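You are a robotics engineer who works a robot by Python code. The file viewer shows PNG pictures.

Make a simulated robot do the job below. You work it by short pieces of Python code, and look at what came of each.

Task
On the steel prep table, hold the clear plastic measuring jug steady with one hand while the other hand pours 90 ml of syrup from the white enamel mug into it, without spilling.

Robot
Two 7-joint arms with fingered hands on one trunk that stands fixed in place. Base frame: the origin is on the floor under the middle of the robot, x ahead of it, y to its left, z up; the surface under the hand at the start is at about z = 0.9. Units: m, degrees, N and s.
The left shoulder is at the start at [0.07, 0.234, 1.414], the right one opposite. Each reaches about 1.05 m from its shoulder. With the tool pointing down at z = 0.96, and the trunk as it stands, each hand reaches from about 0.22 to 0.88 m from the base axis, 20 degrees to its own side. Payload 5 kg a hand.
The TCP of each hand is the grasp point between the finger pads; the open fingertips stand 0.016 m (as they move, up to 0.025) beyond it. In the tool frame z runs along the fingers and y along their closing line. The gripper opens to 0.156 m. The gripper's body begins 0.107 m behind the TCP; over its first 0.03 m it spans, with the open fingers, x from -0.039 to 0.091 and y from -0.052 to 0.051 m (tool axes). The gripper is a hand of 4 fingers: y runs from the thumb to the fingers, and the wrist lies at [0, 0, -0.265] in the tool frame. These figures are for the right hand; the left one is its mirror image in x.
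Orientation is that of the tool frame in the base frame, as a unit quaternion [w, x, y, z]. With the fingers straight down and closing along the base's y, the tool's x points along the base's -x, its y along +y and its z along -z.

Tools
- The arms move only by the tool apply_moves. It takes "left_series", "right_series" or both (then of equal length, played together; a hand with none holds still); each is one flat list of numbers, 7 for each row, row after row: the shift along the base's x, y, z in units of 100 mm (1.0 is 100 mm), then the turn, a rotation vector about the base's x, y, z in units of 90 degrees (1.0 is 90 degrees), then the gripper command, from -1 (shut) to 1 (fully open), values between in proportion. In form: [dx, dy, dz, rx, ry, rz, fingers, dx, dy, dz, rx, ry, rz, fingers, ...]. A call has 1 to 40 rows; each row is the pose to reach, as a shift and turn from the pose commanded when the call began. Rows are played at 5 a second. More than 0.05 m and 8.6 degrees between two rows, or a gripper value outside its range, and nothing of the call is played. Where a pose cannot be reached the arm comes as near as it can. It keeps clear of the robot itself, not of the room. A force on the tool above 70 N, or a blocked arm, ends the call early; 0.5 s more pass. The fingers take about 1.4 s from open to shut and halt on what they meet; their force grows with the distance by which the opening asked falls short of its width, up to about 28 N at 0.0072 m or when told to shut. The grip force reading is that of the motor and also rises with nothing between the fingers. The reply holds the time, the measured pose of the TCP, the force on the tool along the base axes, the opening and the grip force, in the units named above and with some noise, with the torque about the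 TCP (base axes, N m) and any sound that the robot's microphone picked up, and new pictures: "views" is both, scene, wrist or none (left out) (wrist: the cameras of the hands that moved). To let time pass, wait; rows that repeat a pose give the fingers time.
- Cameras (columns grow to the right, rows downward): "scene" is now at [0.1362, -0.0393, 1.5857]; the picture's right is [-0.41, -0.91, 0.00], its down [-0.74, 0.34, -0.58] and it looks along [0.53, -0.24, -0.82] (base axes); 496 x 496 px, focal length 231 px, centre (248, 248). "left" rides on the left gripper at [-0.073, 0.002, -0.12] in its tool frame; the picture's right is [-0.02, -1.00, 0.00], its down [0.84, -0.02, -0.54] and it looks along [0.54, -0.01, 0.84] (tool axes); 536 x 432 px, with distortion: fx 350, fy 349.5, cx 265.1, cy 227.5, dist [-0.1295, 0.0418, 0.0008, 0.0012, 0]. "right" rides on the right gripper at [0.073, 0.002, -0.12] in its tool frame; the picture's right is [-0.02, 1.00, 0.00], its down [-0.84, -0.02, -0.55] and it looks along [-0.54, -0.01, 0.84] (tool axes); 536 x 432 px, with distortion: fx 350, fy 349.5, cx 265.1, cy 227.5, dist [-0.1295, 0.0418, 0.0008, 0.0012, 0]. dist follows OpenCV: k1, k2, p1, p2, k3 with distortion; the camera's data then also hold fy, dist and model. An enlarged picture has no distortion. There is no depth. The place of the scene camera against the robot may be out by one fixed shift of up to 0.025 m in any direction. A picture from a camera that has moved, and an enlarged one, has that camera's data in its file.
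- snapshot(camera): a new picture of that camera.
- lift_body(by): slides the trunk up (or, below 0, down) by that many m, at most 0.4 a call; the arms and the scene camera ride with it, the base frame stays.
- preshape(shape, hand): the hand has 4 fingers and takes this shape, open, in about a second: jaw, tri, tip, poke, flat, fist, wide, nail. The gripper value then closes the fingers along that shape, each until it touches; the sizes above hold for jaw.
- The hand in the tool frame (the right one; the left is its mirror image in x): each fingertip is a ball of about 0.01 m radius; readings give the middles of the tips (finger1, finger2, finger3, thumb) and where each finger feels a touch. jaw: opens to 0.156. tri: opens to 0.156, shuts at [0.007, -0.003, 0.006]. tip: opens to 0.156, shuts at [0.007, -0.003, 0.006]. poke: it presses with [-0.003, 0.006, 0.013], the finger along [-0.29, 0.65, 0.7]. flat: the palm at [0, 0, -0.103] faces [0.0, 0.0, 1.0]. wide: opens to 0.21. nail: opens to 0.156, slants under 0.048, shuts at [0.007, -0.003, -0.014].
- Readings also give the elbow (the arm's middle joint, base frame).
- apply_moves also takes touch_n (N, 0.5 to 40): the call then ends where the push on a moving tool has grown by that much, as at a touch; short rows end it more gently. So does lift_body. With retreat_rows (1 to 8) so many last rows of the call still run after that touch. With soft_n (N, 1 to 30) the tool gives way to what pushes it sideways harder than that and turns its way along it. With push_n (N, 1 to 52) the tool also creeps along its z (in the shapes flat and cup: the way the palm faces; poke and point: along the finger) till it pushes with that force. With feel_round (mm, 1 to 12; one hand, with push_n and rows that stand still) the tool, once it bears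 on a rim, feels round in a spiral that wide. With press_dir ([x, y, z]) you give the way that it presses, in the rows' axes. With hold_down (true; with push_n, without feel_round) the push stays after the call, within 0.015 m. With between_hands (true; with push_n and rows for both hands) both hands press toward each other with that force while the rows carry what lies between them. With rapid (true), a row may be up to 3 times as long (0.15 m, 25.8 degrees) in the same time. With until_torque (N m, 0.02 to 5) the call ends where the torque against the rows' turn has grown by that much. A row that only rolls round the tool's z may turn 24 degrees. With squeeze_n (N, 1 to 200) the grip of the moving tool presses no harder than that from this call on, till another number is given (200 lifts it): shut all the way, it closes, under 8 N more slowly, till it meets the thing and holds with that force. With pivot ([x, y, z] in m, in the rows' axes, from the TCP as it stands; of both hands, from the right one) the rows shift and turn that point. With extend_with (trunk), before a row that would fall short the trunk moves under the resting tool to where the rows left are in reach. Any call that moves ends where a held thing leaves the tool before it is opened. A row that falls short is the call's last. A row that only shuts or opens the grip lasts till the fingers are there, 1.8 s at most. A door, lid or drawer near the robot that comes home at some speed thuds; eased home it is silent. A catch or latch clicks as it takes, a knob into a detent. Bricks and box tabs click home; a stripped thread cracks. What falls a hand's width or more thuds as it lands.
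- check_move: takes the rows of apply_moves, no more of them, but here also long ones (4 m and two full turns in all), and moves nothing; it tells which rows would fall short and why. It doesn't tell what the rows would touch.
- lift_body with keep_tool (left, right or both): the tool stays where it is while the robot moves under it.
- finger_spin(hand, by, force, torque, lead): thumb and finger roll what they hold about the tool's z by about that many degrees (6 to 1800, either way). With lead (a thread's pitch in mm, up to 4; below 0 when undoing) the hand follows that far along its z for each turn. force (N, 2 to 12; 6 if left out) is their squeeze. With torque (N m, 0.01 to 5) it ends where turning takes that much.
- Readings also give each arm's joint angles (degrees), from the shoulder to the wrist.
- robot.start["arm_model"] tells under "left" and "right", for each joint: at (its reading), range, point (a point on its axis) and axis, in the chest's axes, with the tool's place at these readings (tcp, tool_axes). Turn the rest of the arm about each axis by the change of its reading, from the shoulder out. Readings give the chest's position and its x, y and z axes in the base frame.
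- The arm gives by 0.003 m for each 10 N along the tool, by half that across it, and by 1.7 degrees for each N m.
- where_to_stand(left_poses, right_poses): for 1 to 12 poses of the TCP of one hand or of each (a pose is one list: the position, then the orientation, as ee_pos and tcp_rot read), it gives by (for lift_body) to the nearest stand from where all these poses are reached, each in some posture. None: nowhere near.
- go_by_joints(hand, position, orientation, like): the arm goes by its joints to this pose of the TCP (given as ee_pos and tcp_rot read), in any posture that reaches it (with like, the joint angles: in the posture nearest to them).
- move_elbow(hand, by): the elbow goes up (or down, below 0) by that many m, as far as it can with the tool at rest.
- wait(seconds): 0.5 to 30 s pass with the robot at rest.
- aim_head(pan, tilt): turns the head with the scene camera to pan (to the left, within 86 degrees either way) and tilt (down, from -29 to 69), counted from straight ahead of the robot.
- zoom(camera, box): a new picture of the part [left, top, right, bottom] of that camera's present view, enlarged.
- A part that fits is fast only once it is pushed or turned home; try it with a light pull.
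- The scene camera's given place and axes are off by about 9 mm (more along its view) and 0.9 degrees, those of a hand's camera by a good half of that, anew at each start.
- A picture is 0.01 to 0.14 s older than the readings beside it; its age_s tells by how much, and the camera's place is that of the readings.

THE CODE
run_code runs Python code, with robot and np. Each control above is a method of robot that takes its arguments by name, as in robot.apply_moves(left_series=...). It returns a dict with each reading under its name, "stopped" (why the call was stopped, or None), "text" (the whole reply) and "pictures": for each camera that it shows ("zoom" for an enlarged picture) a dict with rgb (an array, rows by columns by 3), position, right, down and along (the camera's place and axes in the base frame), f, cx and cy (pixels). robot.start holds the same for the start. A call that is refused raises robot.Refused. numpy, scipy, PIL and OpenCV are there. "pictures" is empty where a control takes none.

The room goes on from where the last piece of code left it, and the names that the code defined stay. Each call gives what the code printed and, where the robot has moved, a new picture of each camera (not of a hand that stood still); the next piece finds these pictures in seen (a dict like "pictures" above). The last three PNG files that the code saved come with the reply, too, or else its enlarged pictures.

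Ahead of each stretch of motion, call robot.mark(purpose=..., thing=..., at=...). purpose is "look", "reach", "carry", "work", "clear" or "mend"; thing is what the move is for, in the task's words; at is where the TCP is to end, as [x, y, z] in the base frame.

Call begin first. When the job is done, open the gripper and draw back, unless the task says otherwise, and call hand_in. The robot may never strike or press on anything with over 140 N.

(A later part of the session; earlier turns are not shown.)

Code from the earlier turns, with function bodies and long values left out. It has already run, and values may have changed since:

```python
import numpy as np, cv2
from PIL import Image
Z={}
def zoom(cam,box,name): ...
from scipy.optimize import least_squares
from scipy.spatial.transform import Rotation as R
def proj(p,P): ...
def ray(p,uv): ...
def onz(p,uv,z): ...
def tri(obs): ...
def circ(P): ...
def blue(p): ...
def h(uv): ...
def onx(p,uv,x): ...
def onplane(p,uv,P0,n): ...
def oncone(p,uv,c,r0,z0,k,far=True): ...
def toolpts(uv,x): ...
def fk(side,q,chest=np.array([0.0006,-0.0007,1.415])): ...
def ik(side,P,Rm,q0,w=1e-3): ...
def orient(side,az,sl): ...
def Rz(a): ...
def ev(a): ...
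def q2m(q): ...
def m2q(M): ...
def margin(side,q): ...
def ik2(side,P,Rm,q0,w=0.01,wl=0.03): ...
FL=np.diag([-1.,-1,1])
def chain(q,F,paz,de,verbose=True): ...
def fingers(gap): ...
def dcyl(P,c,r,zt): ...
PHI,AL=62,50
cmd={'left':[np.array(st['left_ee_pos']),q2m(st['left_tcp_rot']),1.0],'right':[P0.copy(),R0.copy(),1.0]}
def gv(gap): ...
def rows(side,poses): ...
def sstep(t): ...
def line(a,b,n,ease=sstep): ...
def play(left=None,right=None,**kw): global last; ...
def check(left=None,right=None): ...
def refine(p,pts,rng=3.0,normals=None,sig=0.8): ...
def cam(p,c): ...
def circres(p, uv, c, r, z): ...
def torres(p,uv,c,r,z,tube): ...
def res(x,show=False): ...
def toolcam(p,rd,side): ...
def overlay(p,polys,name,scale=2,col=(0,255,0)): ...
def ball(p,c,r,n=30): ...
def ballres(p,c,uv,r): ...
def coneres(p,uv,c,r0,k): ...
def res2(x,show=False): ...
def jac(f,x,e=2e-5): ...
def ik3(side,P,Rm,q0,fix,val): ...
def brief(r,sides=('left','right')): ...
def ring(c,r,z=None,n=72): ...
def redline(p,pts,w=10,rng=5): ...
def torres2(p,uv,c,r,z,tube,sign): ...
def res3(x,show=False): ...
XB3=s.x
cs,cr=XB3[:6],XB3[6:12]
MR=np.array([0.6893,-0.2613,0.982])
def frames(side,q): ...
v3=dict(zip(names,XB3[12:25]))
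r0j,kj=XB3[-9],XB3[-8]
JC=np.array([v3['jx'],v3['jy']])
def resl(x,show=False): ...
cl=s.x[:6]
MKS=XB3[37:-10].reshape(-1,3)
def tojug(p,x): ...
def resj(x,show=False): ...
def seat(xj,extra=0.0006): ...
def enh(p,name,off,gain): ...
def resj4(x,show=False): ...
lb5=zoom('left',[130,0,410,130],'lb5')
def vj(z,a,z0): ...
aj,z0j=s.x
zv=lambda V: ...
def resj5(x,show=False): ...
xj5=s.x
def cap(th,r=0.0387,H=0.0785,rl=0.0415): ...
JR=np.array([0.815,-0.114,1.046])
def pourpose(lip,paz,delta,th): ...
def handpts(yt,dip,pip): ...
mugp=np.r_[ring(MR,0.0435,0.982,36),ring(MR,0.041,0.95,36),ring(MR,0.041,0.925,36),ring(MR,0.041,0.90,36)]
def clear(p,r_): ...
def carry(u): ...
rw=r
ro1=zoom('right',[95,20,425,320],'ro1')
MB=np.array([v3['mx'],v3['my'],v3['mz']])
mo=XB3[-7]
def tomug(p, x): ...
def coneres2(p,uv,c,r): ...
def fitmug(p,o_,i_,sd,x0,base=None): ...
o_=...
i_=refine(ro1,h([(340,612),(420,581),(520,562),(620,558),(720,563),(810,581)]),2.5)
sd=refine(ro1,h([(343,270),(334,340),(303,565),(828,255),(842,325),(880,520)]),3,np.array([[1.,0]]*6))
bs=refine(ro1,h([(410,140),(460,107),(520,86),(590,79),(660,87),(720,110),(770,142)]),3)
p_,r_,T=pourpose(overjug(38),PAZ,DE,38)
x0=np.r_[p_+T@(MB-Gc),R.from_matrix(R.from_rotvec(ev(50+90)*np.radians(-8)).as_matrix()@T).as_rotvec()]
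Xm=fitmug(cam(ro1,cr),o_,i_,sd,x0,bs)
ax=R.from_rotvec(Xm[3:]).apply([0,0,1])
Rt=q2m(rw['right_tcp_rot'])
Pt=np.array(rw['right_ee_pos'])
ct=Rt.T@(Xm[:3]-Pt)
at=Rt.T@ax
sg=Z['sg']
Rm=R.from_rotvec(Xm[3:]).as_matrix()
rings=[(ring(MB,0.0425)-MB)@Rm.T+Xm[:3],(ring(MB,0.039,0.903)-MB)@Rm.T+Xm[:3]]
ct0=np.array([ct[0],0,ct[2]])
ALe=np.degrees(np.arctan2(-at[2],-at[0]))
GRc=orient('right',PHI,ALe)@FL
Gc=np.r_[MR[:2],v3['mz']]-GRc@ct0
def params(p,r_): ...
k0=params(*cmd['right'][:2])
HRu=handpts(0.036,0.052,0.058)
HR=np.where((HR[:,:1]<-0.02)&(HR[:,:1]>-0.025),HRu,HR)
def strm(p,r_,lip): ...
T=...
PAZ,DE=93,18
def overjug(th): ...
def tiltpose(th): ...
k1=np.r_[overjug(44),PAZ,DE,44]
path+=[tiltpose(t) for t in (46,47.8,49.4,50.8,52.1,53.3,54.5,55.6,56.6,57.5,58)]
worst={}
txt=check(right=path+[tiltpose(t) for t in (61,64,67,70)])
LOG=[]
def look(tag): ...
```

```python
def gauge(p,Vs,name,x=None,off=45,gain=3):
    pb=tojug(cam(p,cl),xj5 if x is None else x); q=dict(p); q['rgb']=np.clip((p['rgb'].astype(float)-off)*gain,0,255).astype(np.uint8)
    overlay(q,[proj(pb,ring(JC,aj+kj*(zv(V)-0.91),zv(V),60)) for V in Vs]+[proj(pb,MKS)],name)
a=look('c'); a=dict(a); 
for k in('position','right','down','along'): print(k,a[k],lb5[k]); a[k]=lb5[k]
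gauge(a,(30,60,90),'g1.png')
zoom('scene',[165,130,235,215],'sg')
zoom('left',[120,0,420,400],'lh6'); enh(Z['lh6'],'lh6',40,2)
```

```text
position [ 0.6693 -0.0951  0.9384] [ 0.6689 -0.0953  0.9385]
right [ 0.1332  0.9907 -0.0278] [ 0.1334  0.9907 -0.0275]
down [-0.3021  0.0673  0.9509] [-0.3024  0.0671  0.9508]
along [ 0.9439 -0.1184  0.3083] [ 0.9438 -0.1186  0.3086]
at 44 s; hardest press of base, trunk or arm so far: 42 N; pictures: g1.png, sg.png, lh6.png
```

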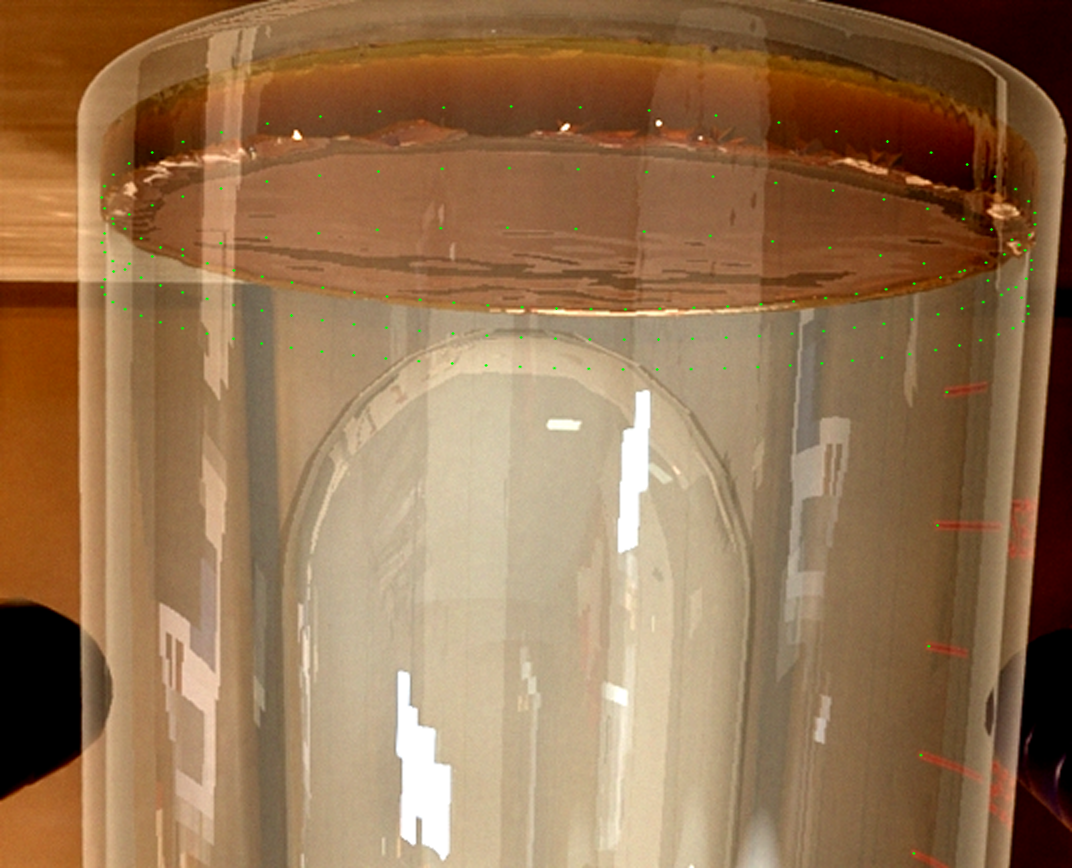

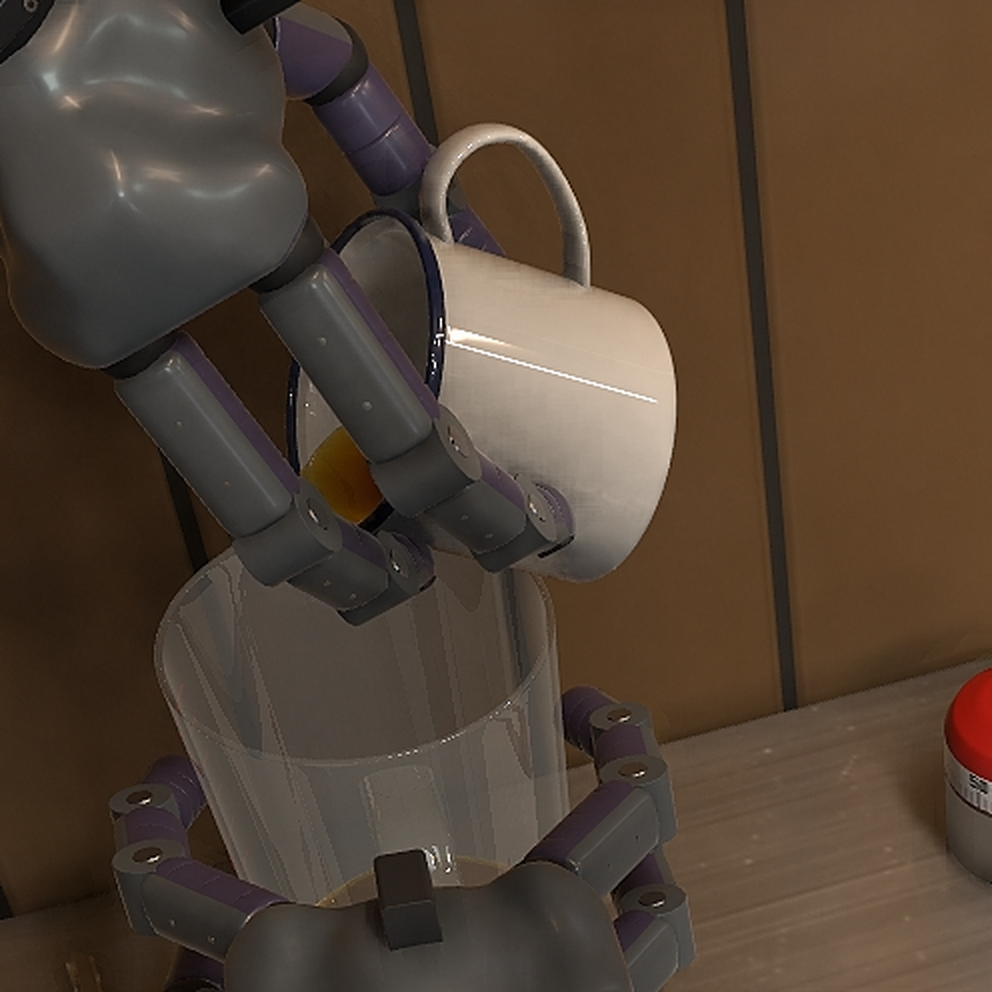

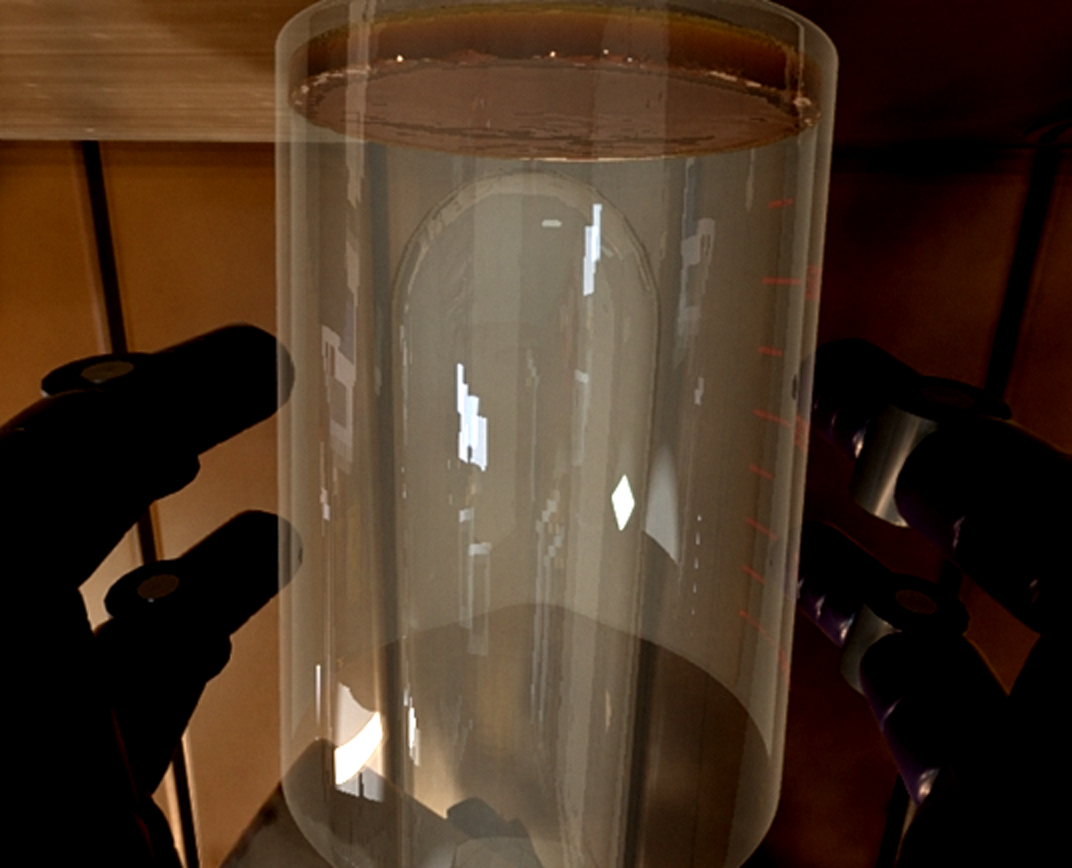

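```python
path=[tiltpose(t) for t in (59.2,60.8,62.4,63.9,65.1,66.0,66.5)]
robot.mark(purpose='work',thing='white enamel mug',at=[float(x) for x in path[-1][0]])
r=play(right=path); brief(r,('right',)); print(r['right_fingertips']); rp2=r
b=robot.zoom(camera='scene',box=[165,130,235,215])['pictures']['zoom']
r=robot.wait(seconds=2.5); print(r['time_s'],r['right_mean force'],r['left_touch'])
def lookg(tag):
    a=dict(look(tag))
    for k in('position','right','down','along'): a[k]=lb5[k]
    return a
a=lookg('d'); gauge(a,(60,90),'g1.png'); Image.fromarray(b['rgb']).resize((992,992),Image.LANCZOS).save('p2.png')
zoom('right',[95,20,425,380],'ro2')
```

```text
t 45.6 stopped None
right [0.8077, -0.1428, 1.1165] [-0.136, -0.606, 0.719, -0.311] F [0.0, -0.2, -2.3] T [0.06, 0.05, 0.0] gap 0.0658 20.1 [89.1, 4.3, -98.4, 38.0, -121.8, 96.0, 43.2] [0.4215, -0.2281, 1.4017]
[[0.0229, 0.0461, 0.0059], [-0.0218, 0.0357, 0.0049], [-0.0212, -0.0358, 0.0059], [0.0234, -0.0451, 0.0057]]
48.3 [-0.06, 0.06, -2.53] [[-0.0207, 0.0509, 0.0066], [0.023, 0.0565, 0.0068], [0.0223, -0.058, 0.0052], [-0.0216, -0.0533, 0.008]]
at 49 s; hardest press of base, trunk or arm so far: 42 N; pictures: scene, right, g1.png, p2.png, ro2.png
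```

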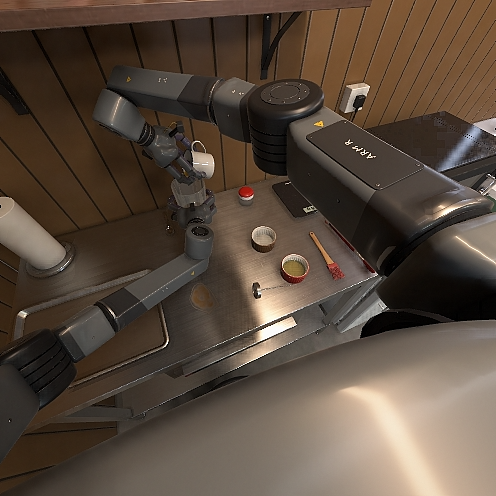

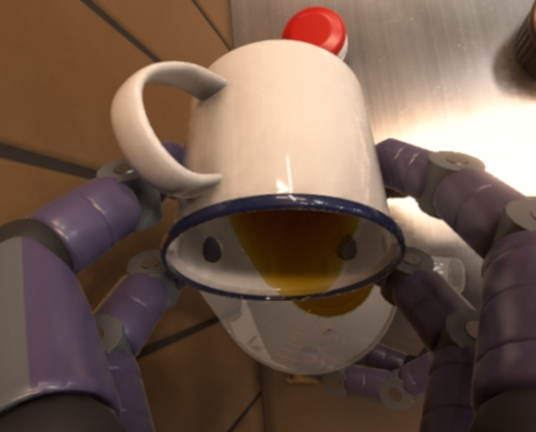

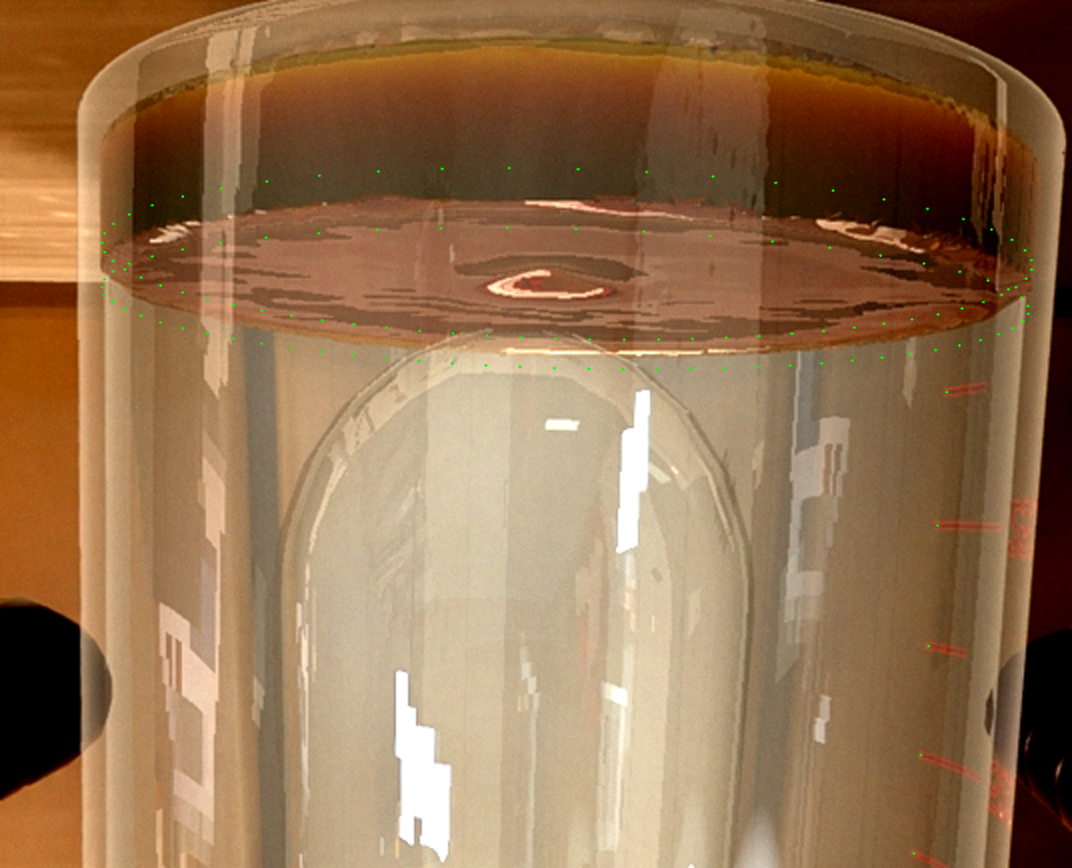

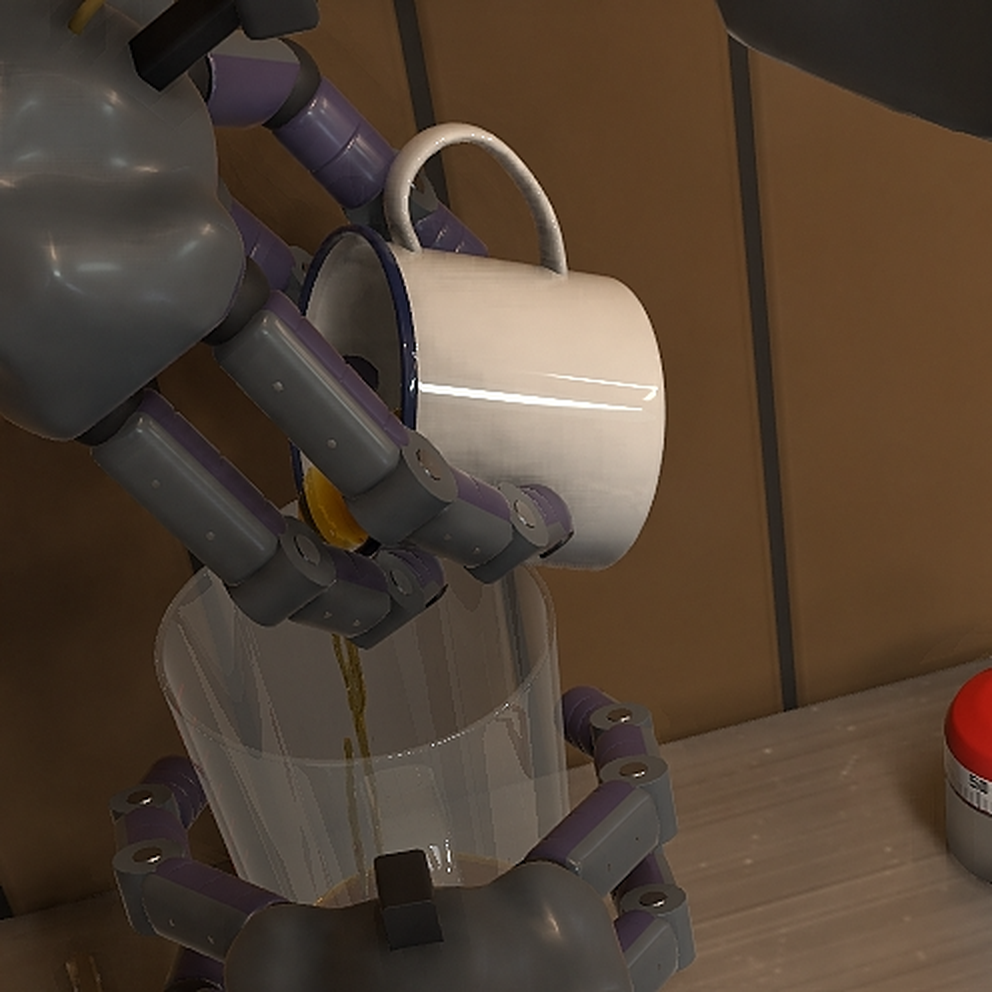

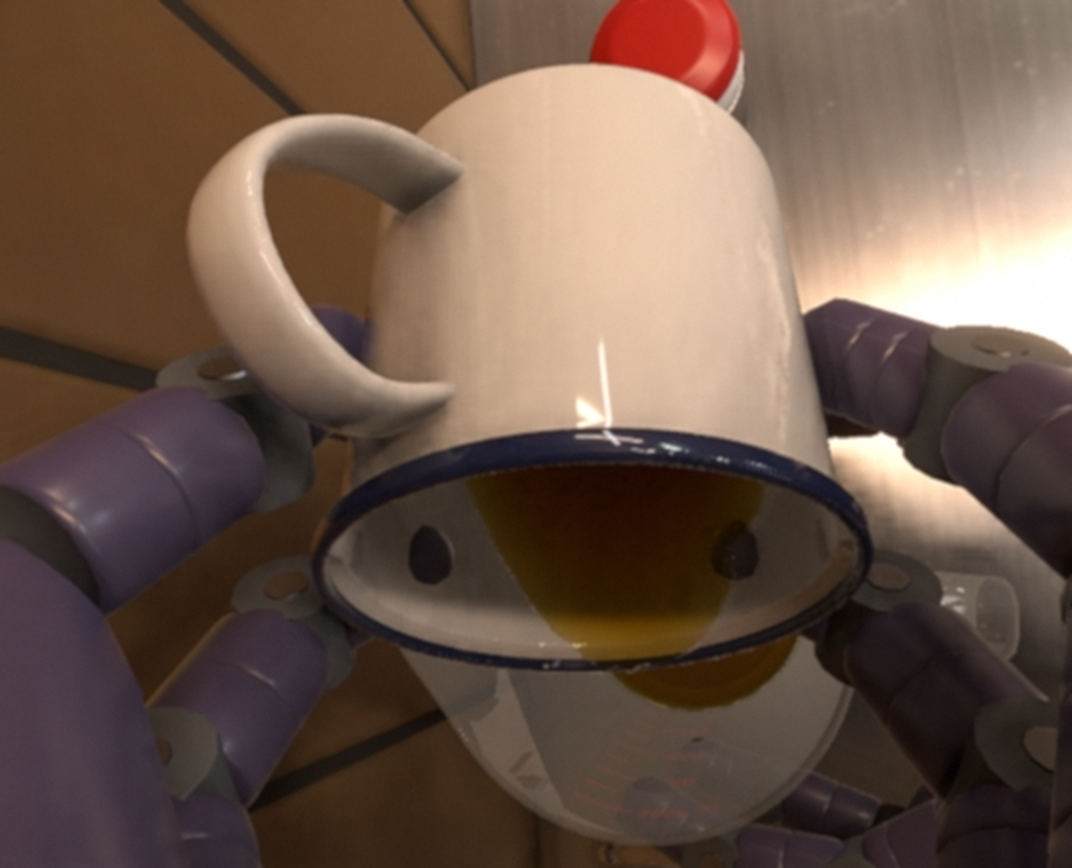

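```python
def level(p,pts,x=None,rng=4):
    pb=tojug(cam(p,cl),xj5 if x is None else x); uv=refine(p,h(pts),rng,np.array([[0,1.]]*len(pts))); out=[]
    for u in uv:
        near=None; c=[]
        for far in (False,True):
            z=oncone(pb,[u],JC,aj,0.91,kj,far)[0,1]; c.append(vj(z,aj,z0j))
        out.append(c)
    return np.array(out)
a=lookg('e'); gauge(a,(60,90),'g1.png')
print('far',level(a,[(200,310),(300,330),(400,342),(480,349),(620,354),(700,353),(800,347),(900,334)])[:,1].round(1))
print('near',level(a,[(270,210),(330,203),(420,199),(480,199),(620,202),(720,208),(790,218)])[:,0].round(1))
print([(t,round(cap(t),1),round(cap(t,rl=0.0387),1)) for t in (58,66.5,69,69.5,70,70.5)])
```

```text
far [70.2 69.6 81.  66.3 72.6 73.2 81.2 69.8]
near [80.  79.1 79.3 79.3 79.9 79.8 79.4]
[(58, np.float64(93.8), np.float64(107.4)), (66.5, np.float64(53.8), np.float64(66.0)), (69, np.float64(43.9), np.float64(55.5)), (69.5, np.float64(42.0), np.float64(53.5)), (70, np.float64(40.2), np.float64(51.5)), (70.5, np.float64(38.4), np.float64(49.6))]
at 49 s; hardest press of base, trunk or arm so far: 42 N; pictures: g1.png
```

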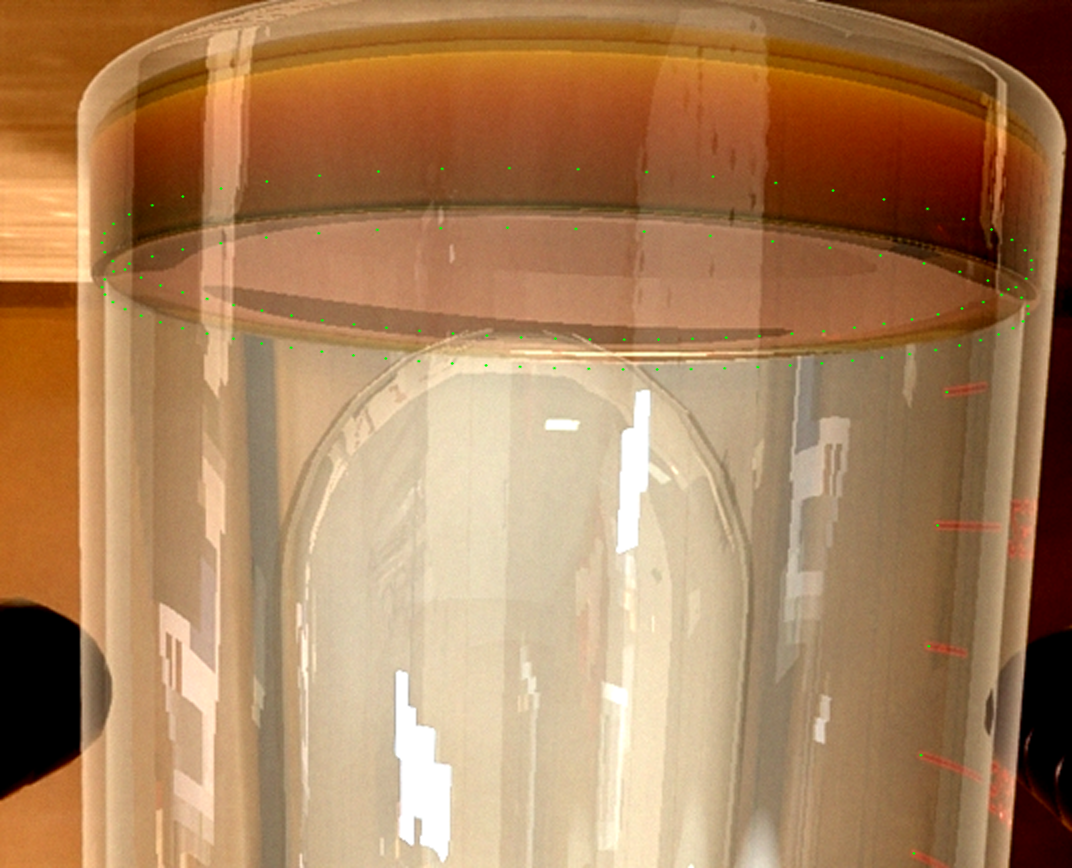

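```python
def zl(box,name,Vs,off=45,gain=3):
    p=dict(robot.zoom(camera='left',box=box)['pictures']['zoom'])
    for k in('position','right','down','along'): p[k]=lb5[k]
    pb=tojug(cam(p,cl),xj5); q=dict(p); q['rgb']=np.clip((p['rgb'].astype(float)-off)*gain,0,255).astype(np.uint8)
    overlay(q,[proj(pb,ring(JC,aj+kj*(zv(V)-0.91),zv(V),90)) for V in Vs]+[proj(pb,MKS)],name); return p
e1=zl([335,35,425,107],'e1.png',(75,)); e2=zl([135,20,225,92],'e2.png',(75,)); e3=zl([235,18,325,90],'e3.png',(75,))
```

```text
at 49 s; hardest press of base, trunk or arm so far: 42 N; pictures: e1.png, e2.png, e3.png
```

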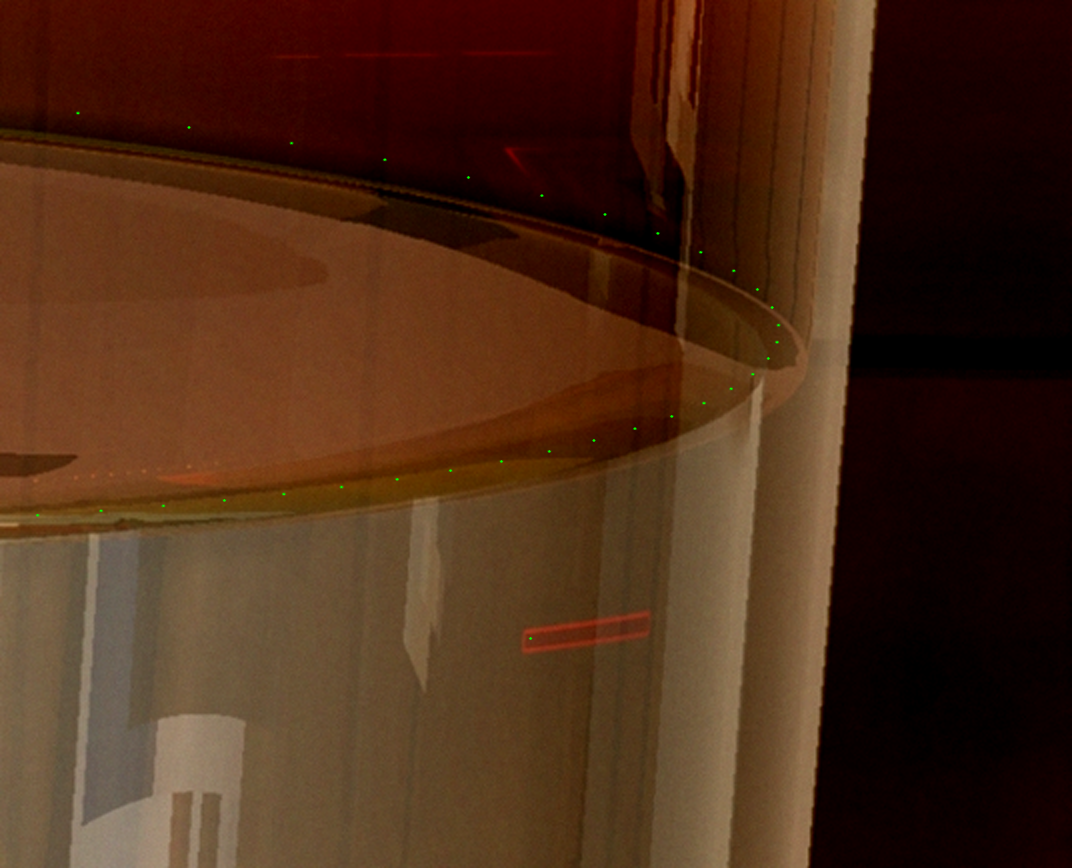

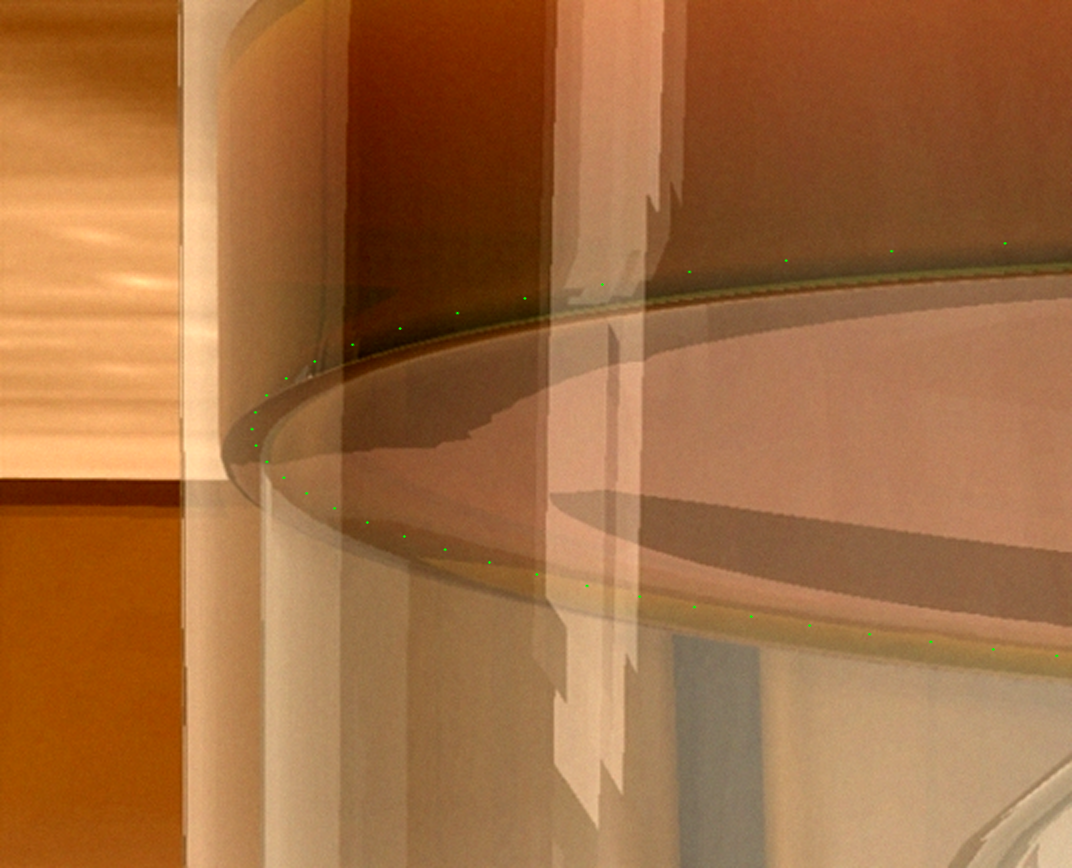

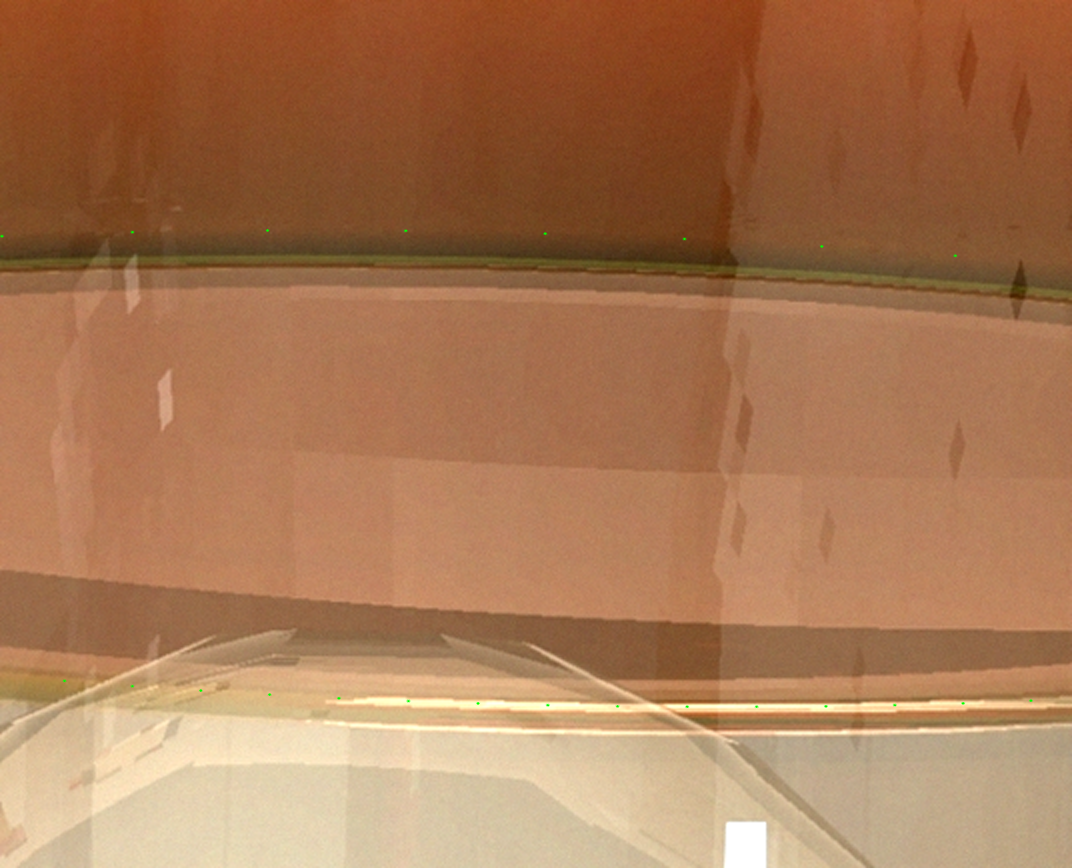

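```python
path=[tiltpose(t) for t in (67.7,68.9,69.8)]
print({k:round(v*1000) for k,v in clear(*path[-1][:2]).items()})
robot.mark(purpose='work',thing='white enamel mug',at=[float(x) for x in path[-1][0]])
r=play(right=path); brief(r,('right',)); rp3=r
r=robot.wait(seconds=3.0); print(r['time_s'],r['right_mean force'])
a=lookg('f'); gauge(a,(90,),'g1.png')
```

```text
{'wall': 23, 'shelf': 96, 'jugH': 29, 'jugM': 19, 'leftH': 19, 'leftM': 45}
t 49.9 stopped None
right [0.8071, -0.1417, 1.1162] [-0.153, -0.602, 0.711, -0.33] F [-0.1, -0.8, -2.2] T [0.04, 0.01, 0.0] gap 0.0658 20.0 [88.9, 1.8, -99.8, 35.4, -123.2, 96.9, 42.6] [0.4196, -0.2121, 1.3987]
52.9 [-0.08, -0.03, -2.2]
at 53 s; hardest press of base, trunk or arm so far: 42 N; pictures: scene, right, g1.png
```

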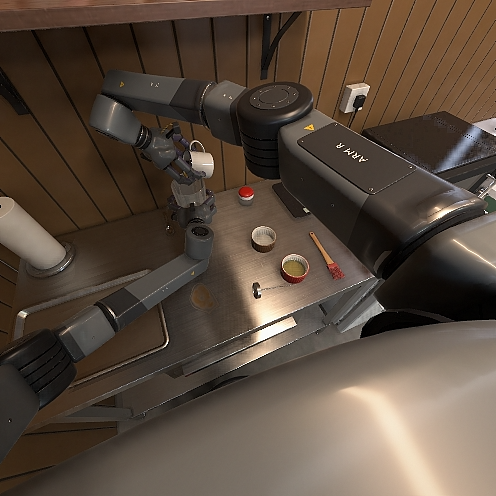

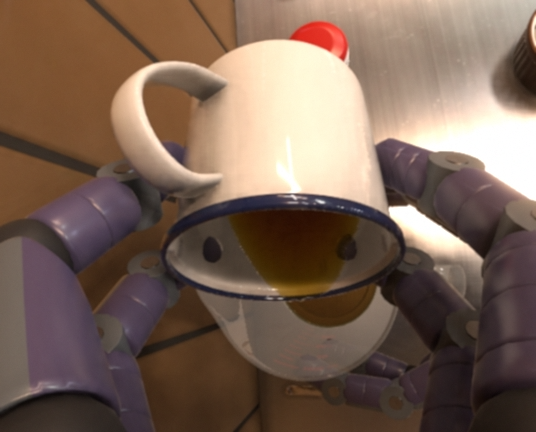

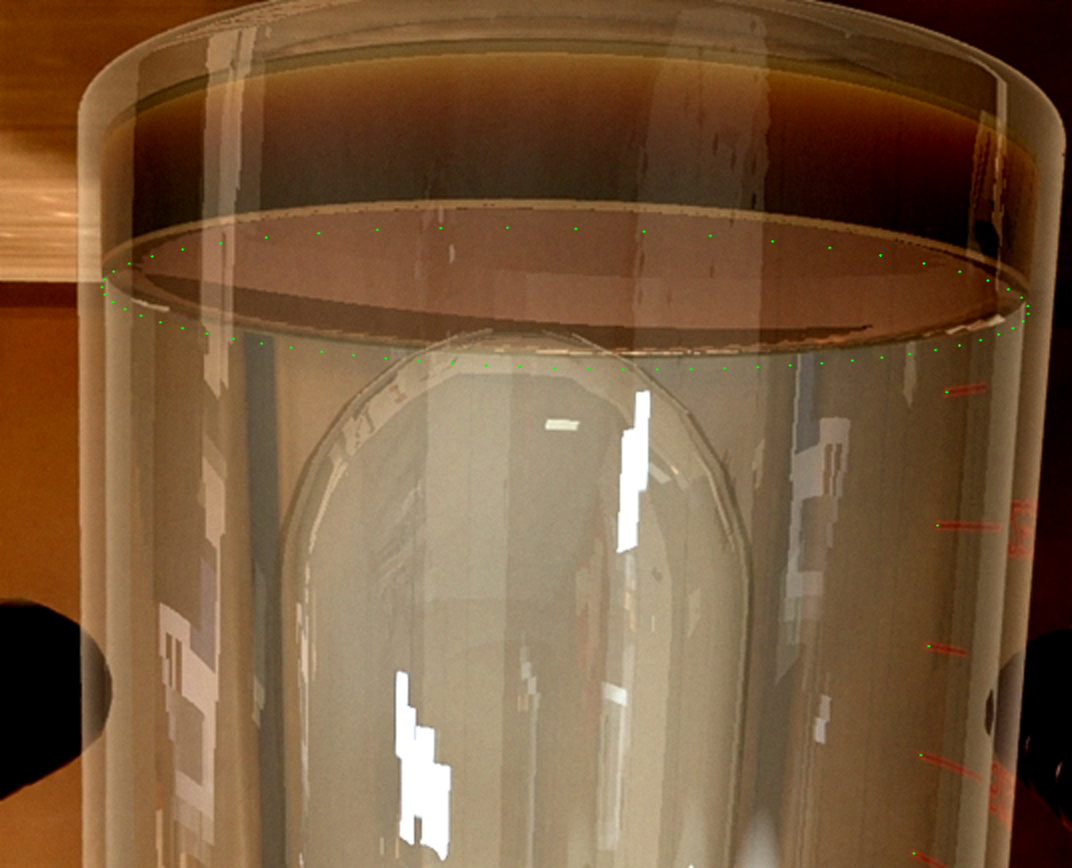

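```python
a=lookg('g'); gauge(a,(90,),'g1.png')
zoom('scene',[160,135,240,235],'sg')
zoom('right',[95,20,425,380],'ro3')
```

```text
at 53 s; hardest press of base, trunk or arm so far: 42 N; pictures: g1.png, sg.png, ro3.png
```

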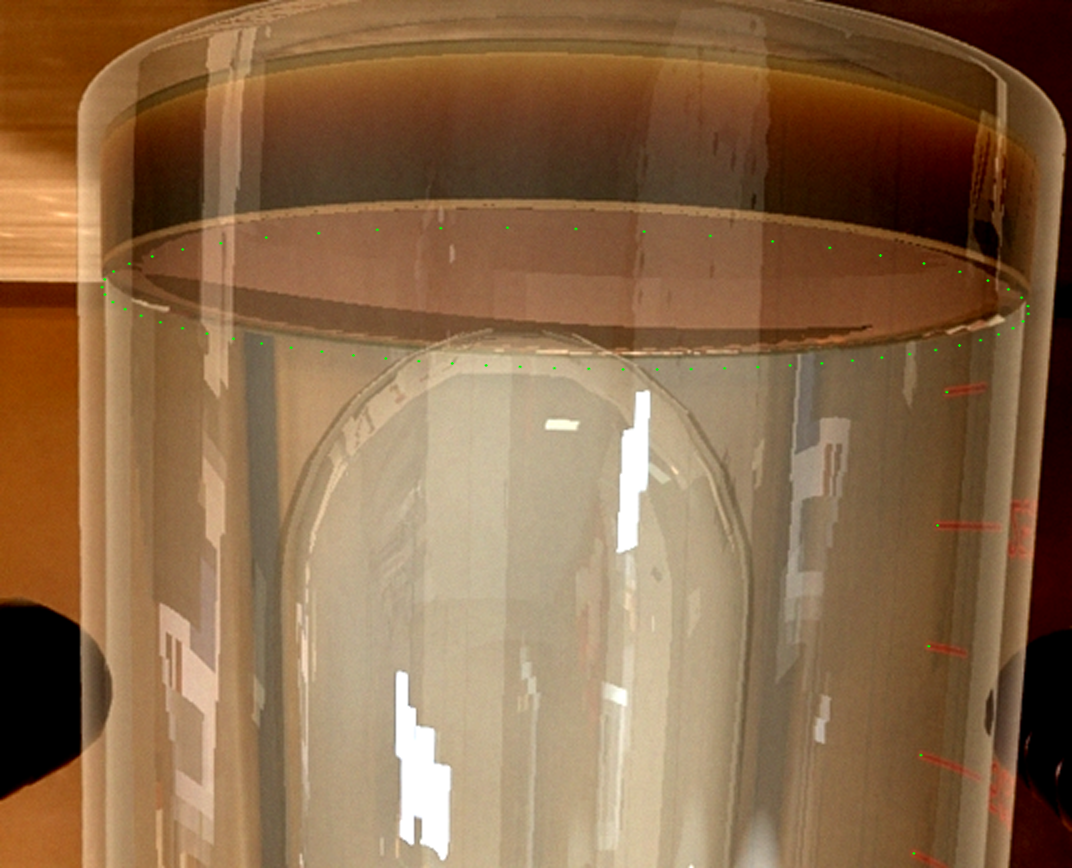

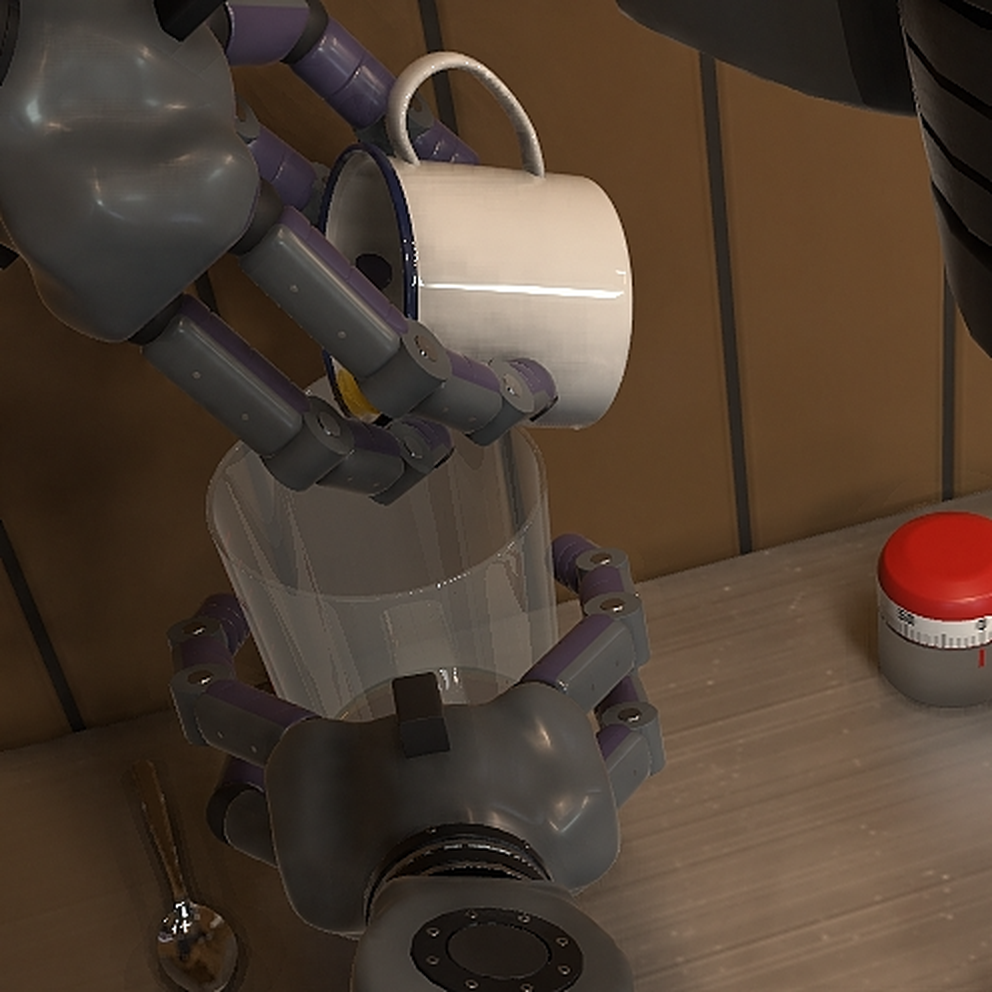

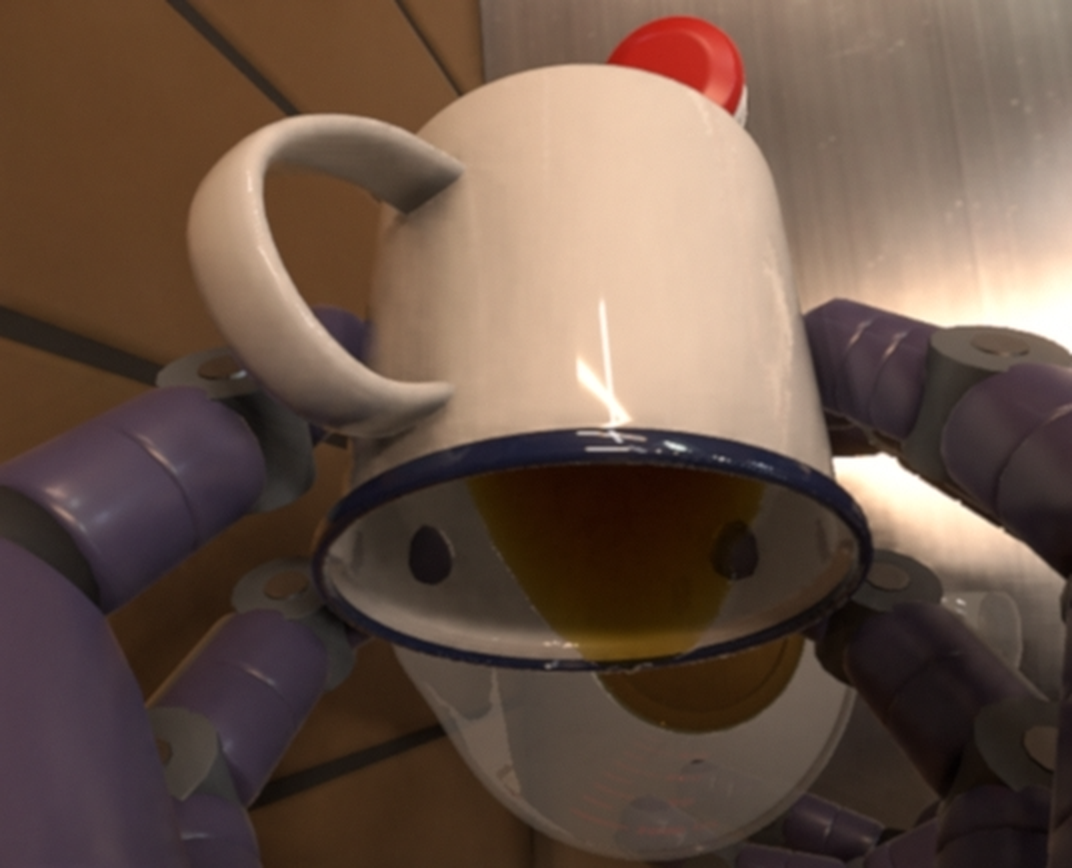

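```python
path=[tiltpose(t) for t in (67.5,63.5,59.5,57.5,58,59.8,61.8,63.8,65.7,67.3,68.6,69.5,70.0)]
robot.mark(purpose='work',thing='white enamel mug',at=[float(x) for x in path[-1][0]])
r=play(right=path); brief(r,('right',)); rp4=r
b=robot.zoom(camera='scene',box=[165,130,235,215])['pictures']['zoom']; Image.fromarray(b['rgb']).resize((992,992),Image.LANCZOS).save('p2.png')
r=robot.wait(seconds=2.5); print(r['time_s'],r['right_mean force'])
a=lookg('h'); gauge(a,(90,),'g1.png')
```

```text
t 55.7 stopped None
right [0.8083, -0.1419, 1.117] [-0.153, -0.602, 0.71, -0.332] F [0.2, 0.1, -1.8] T [0.08, 0.01, 0.01] gap 0.0657 19.7 [88.9, 1.7, -100.0, 35.3, -123.2, 96.8, 42.6] [0.4196, -0.2121, 1.3987]
59.0 [0.02, -0.13, -2.35]
at 59 s; hardest press of base, trunk or arm so far: 42 N; pictures: scene, p2.png, g1.png
```

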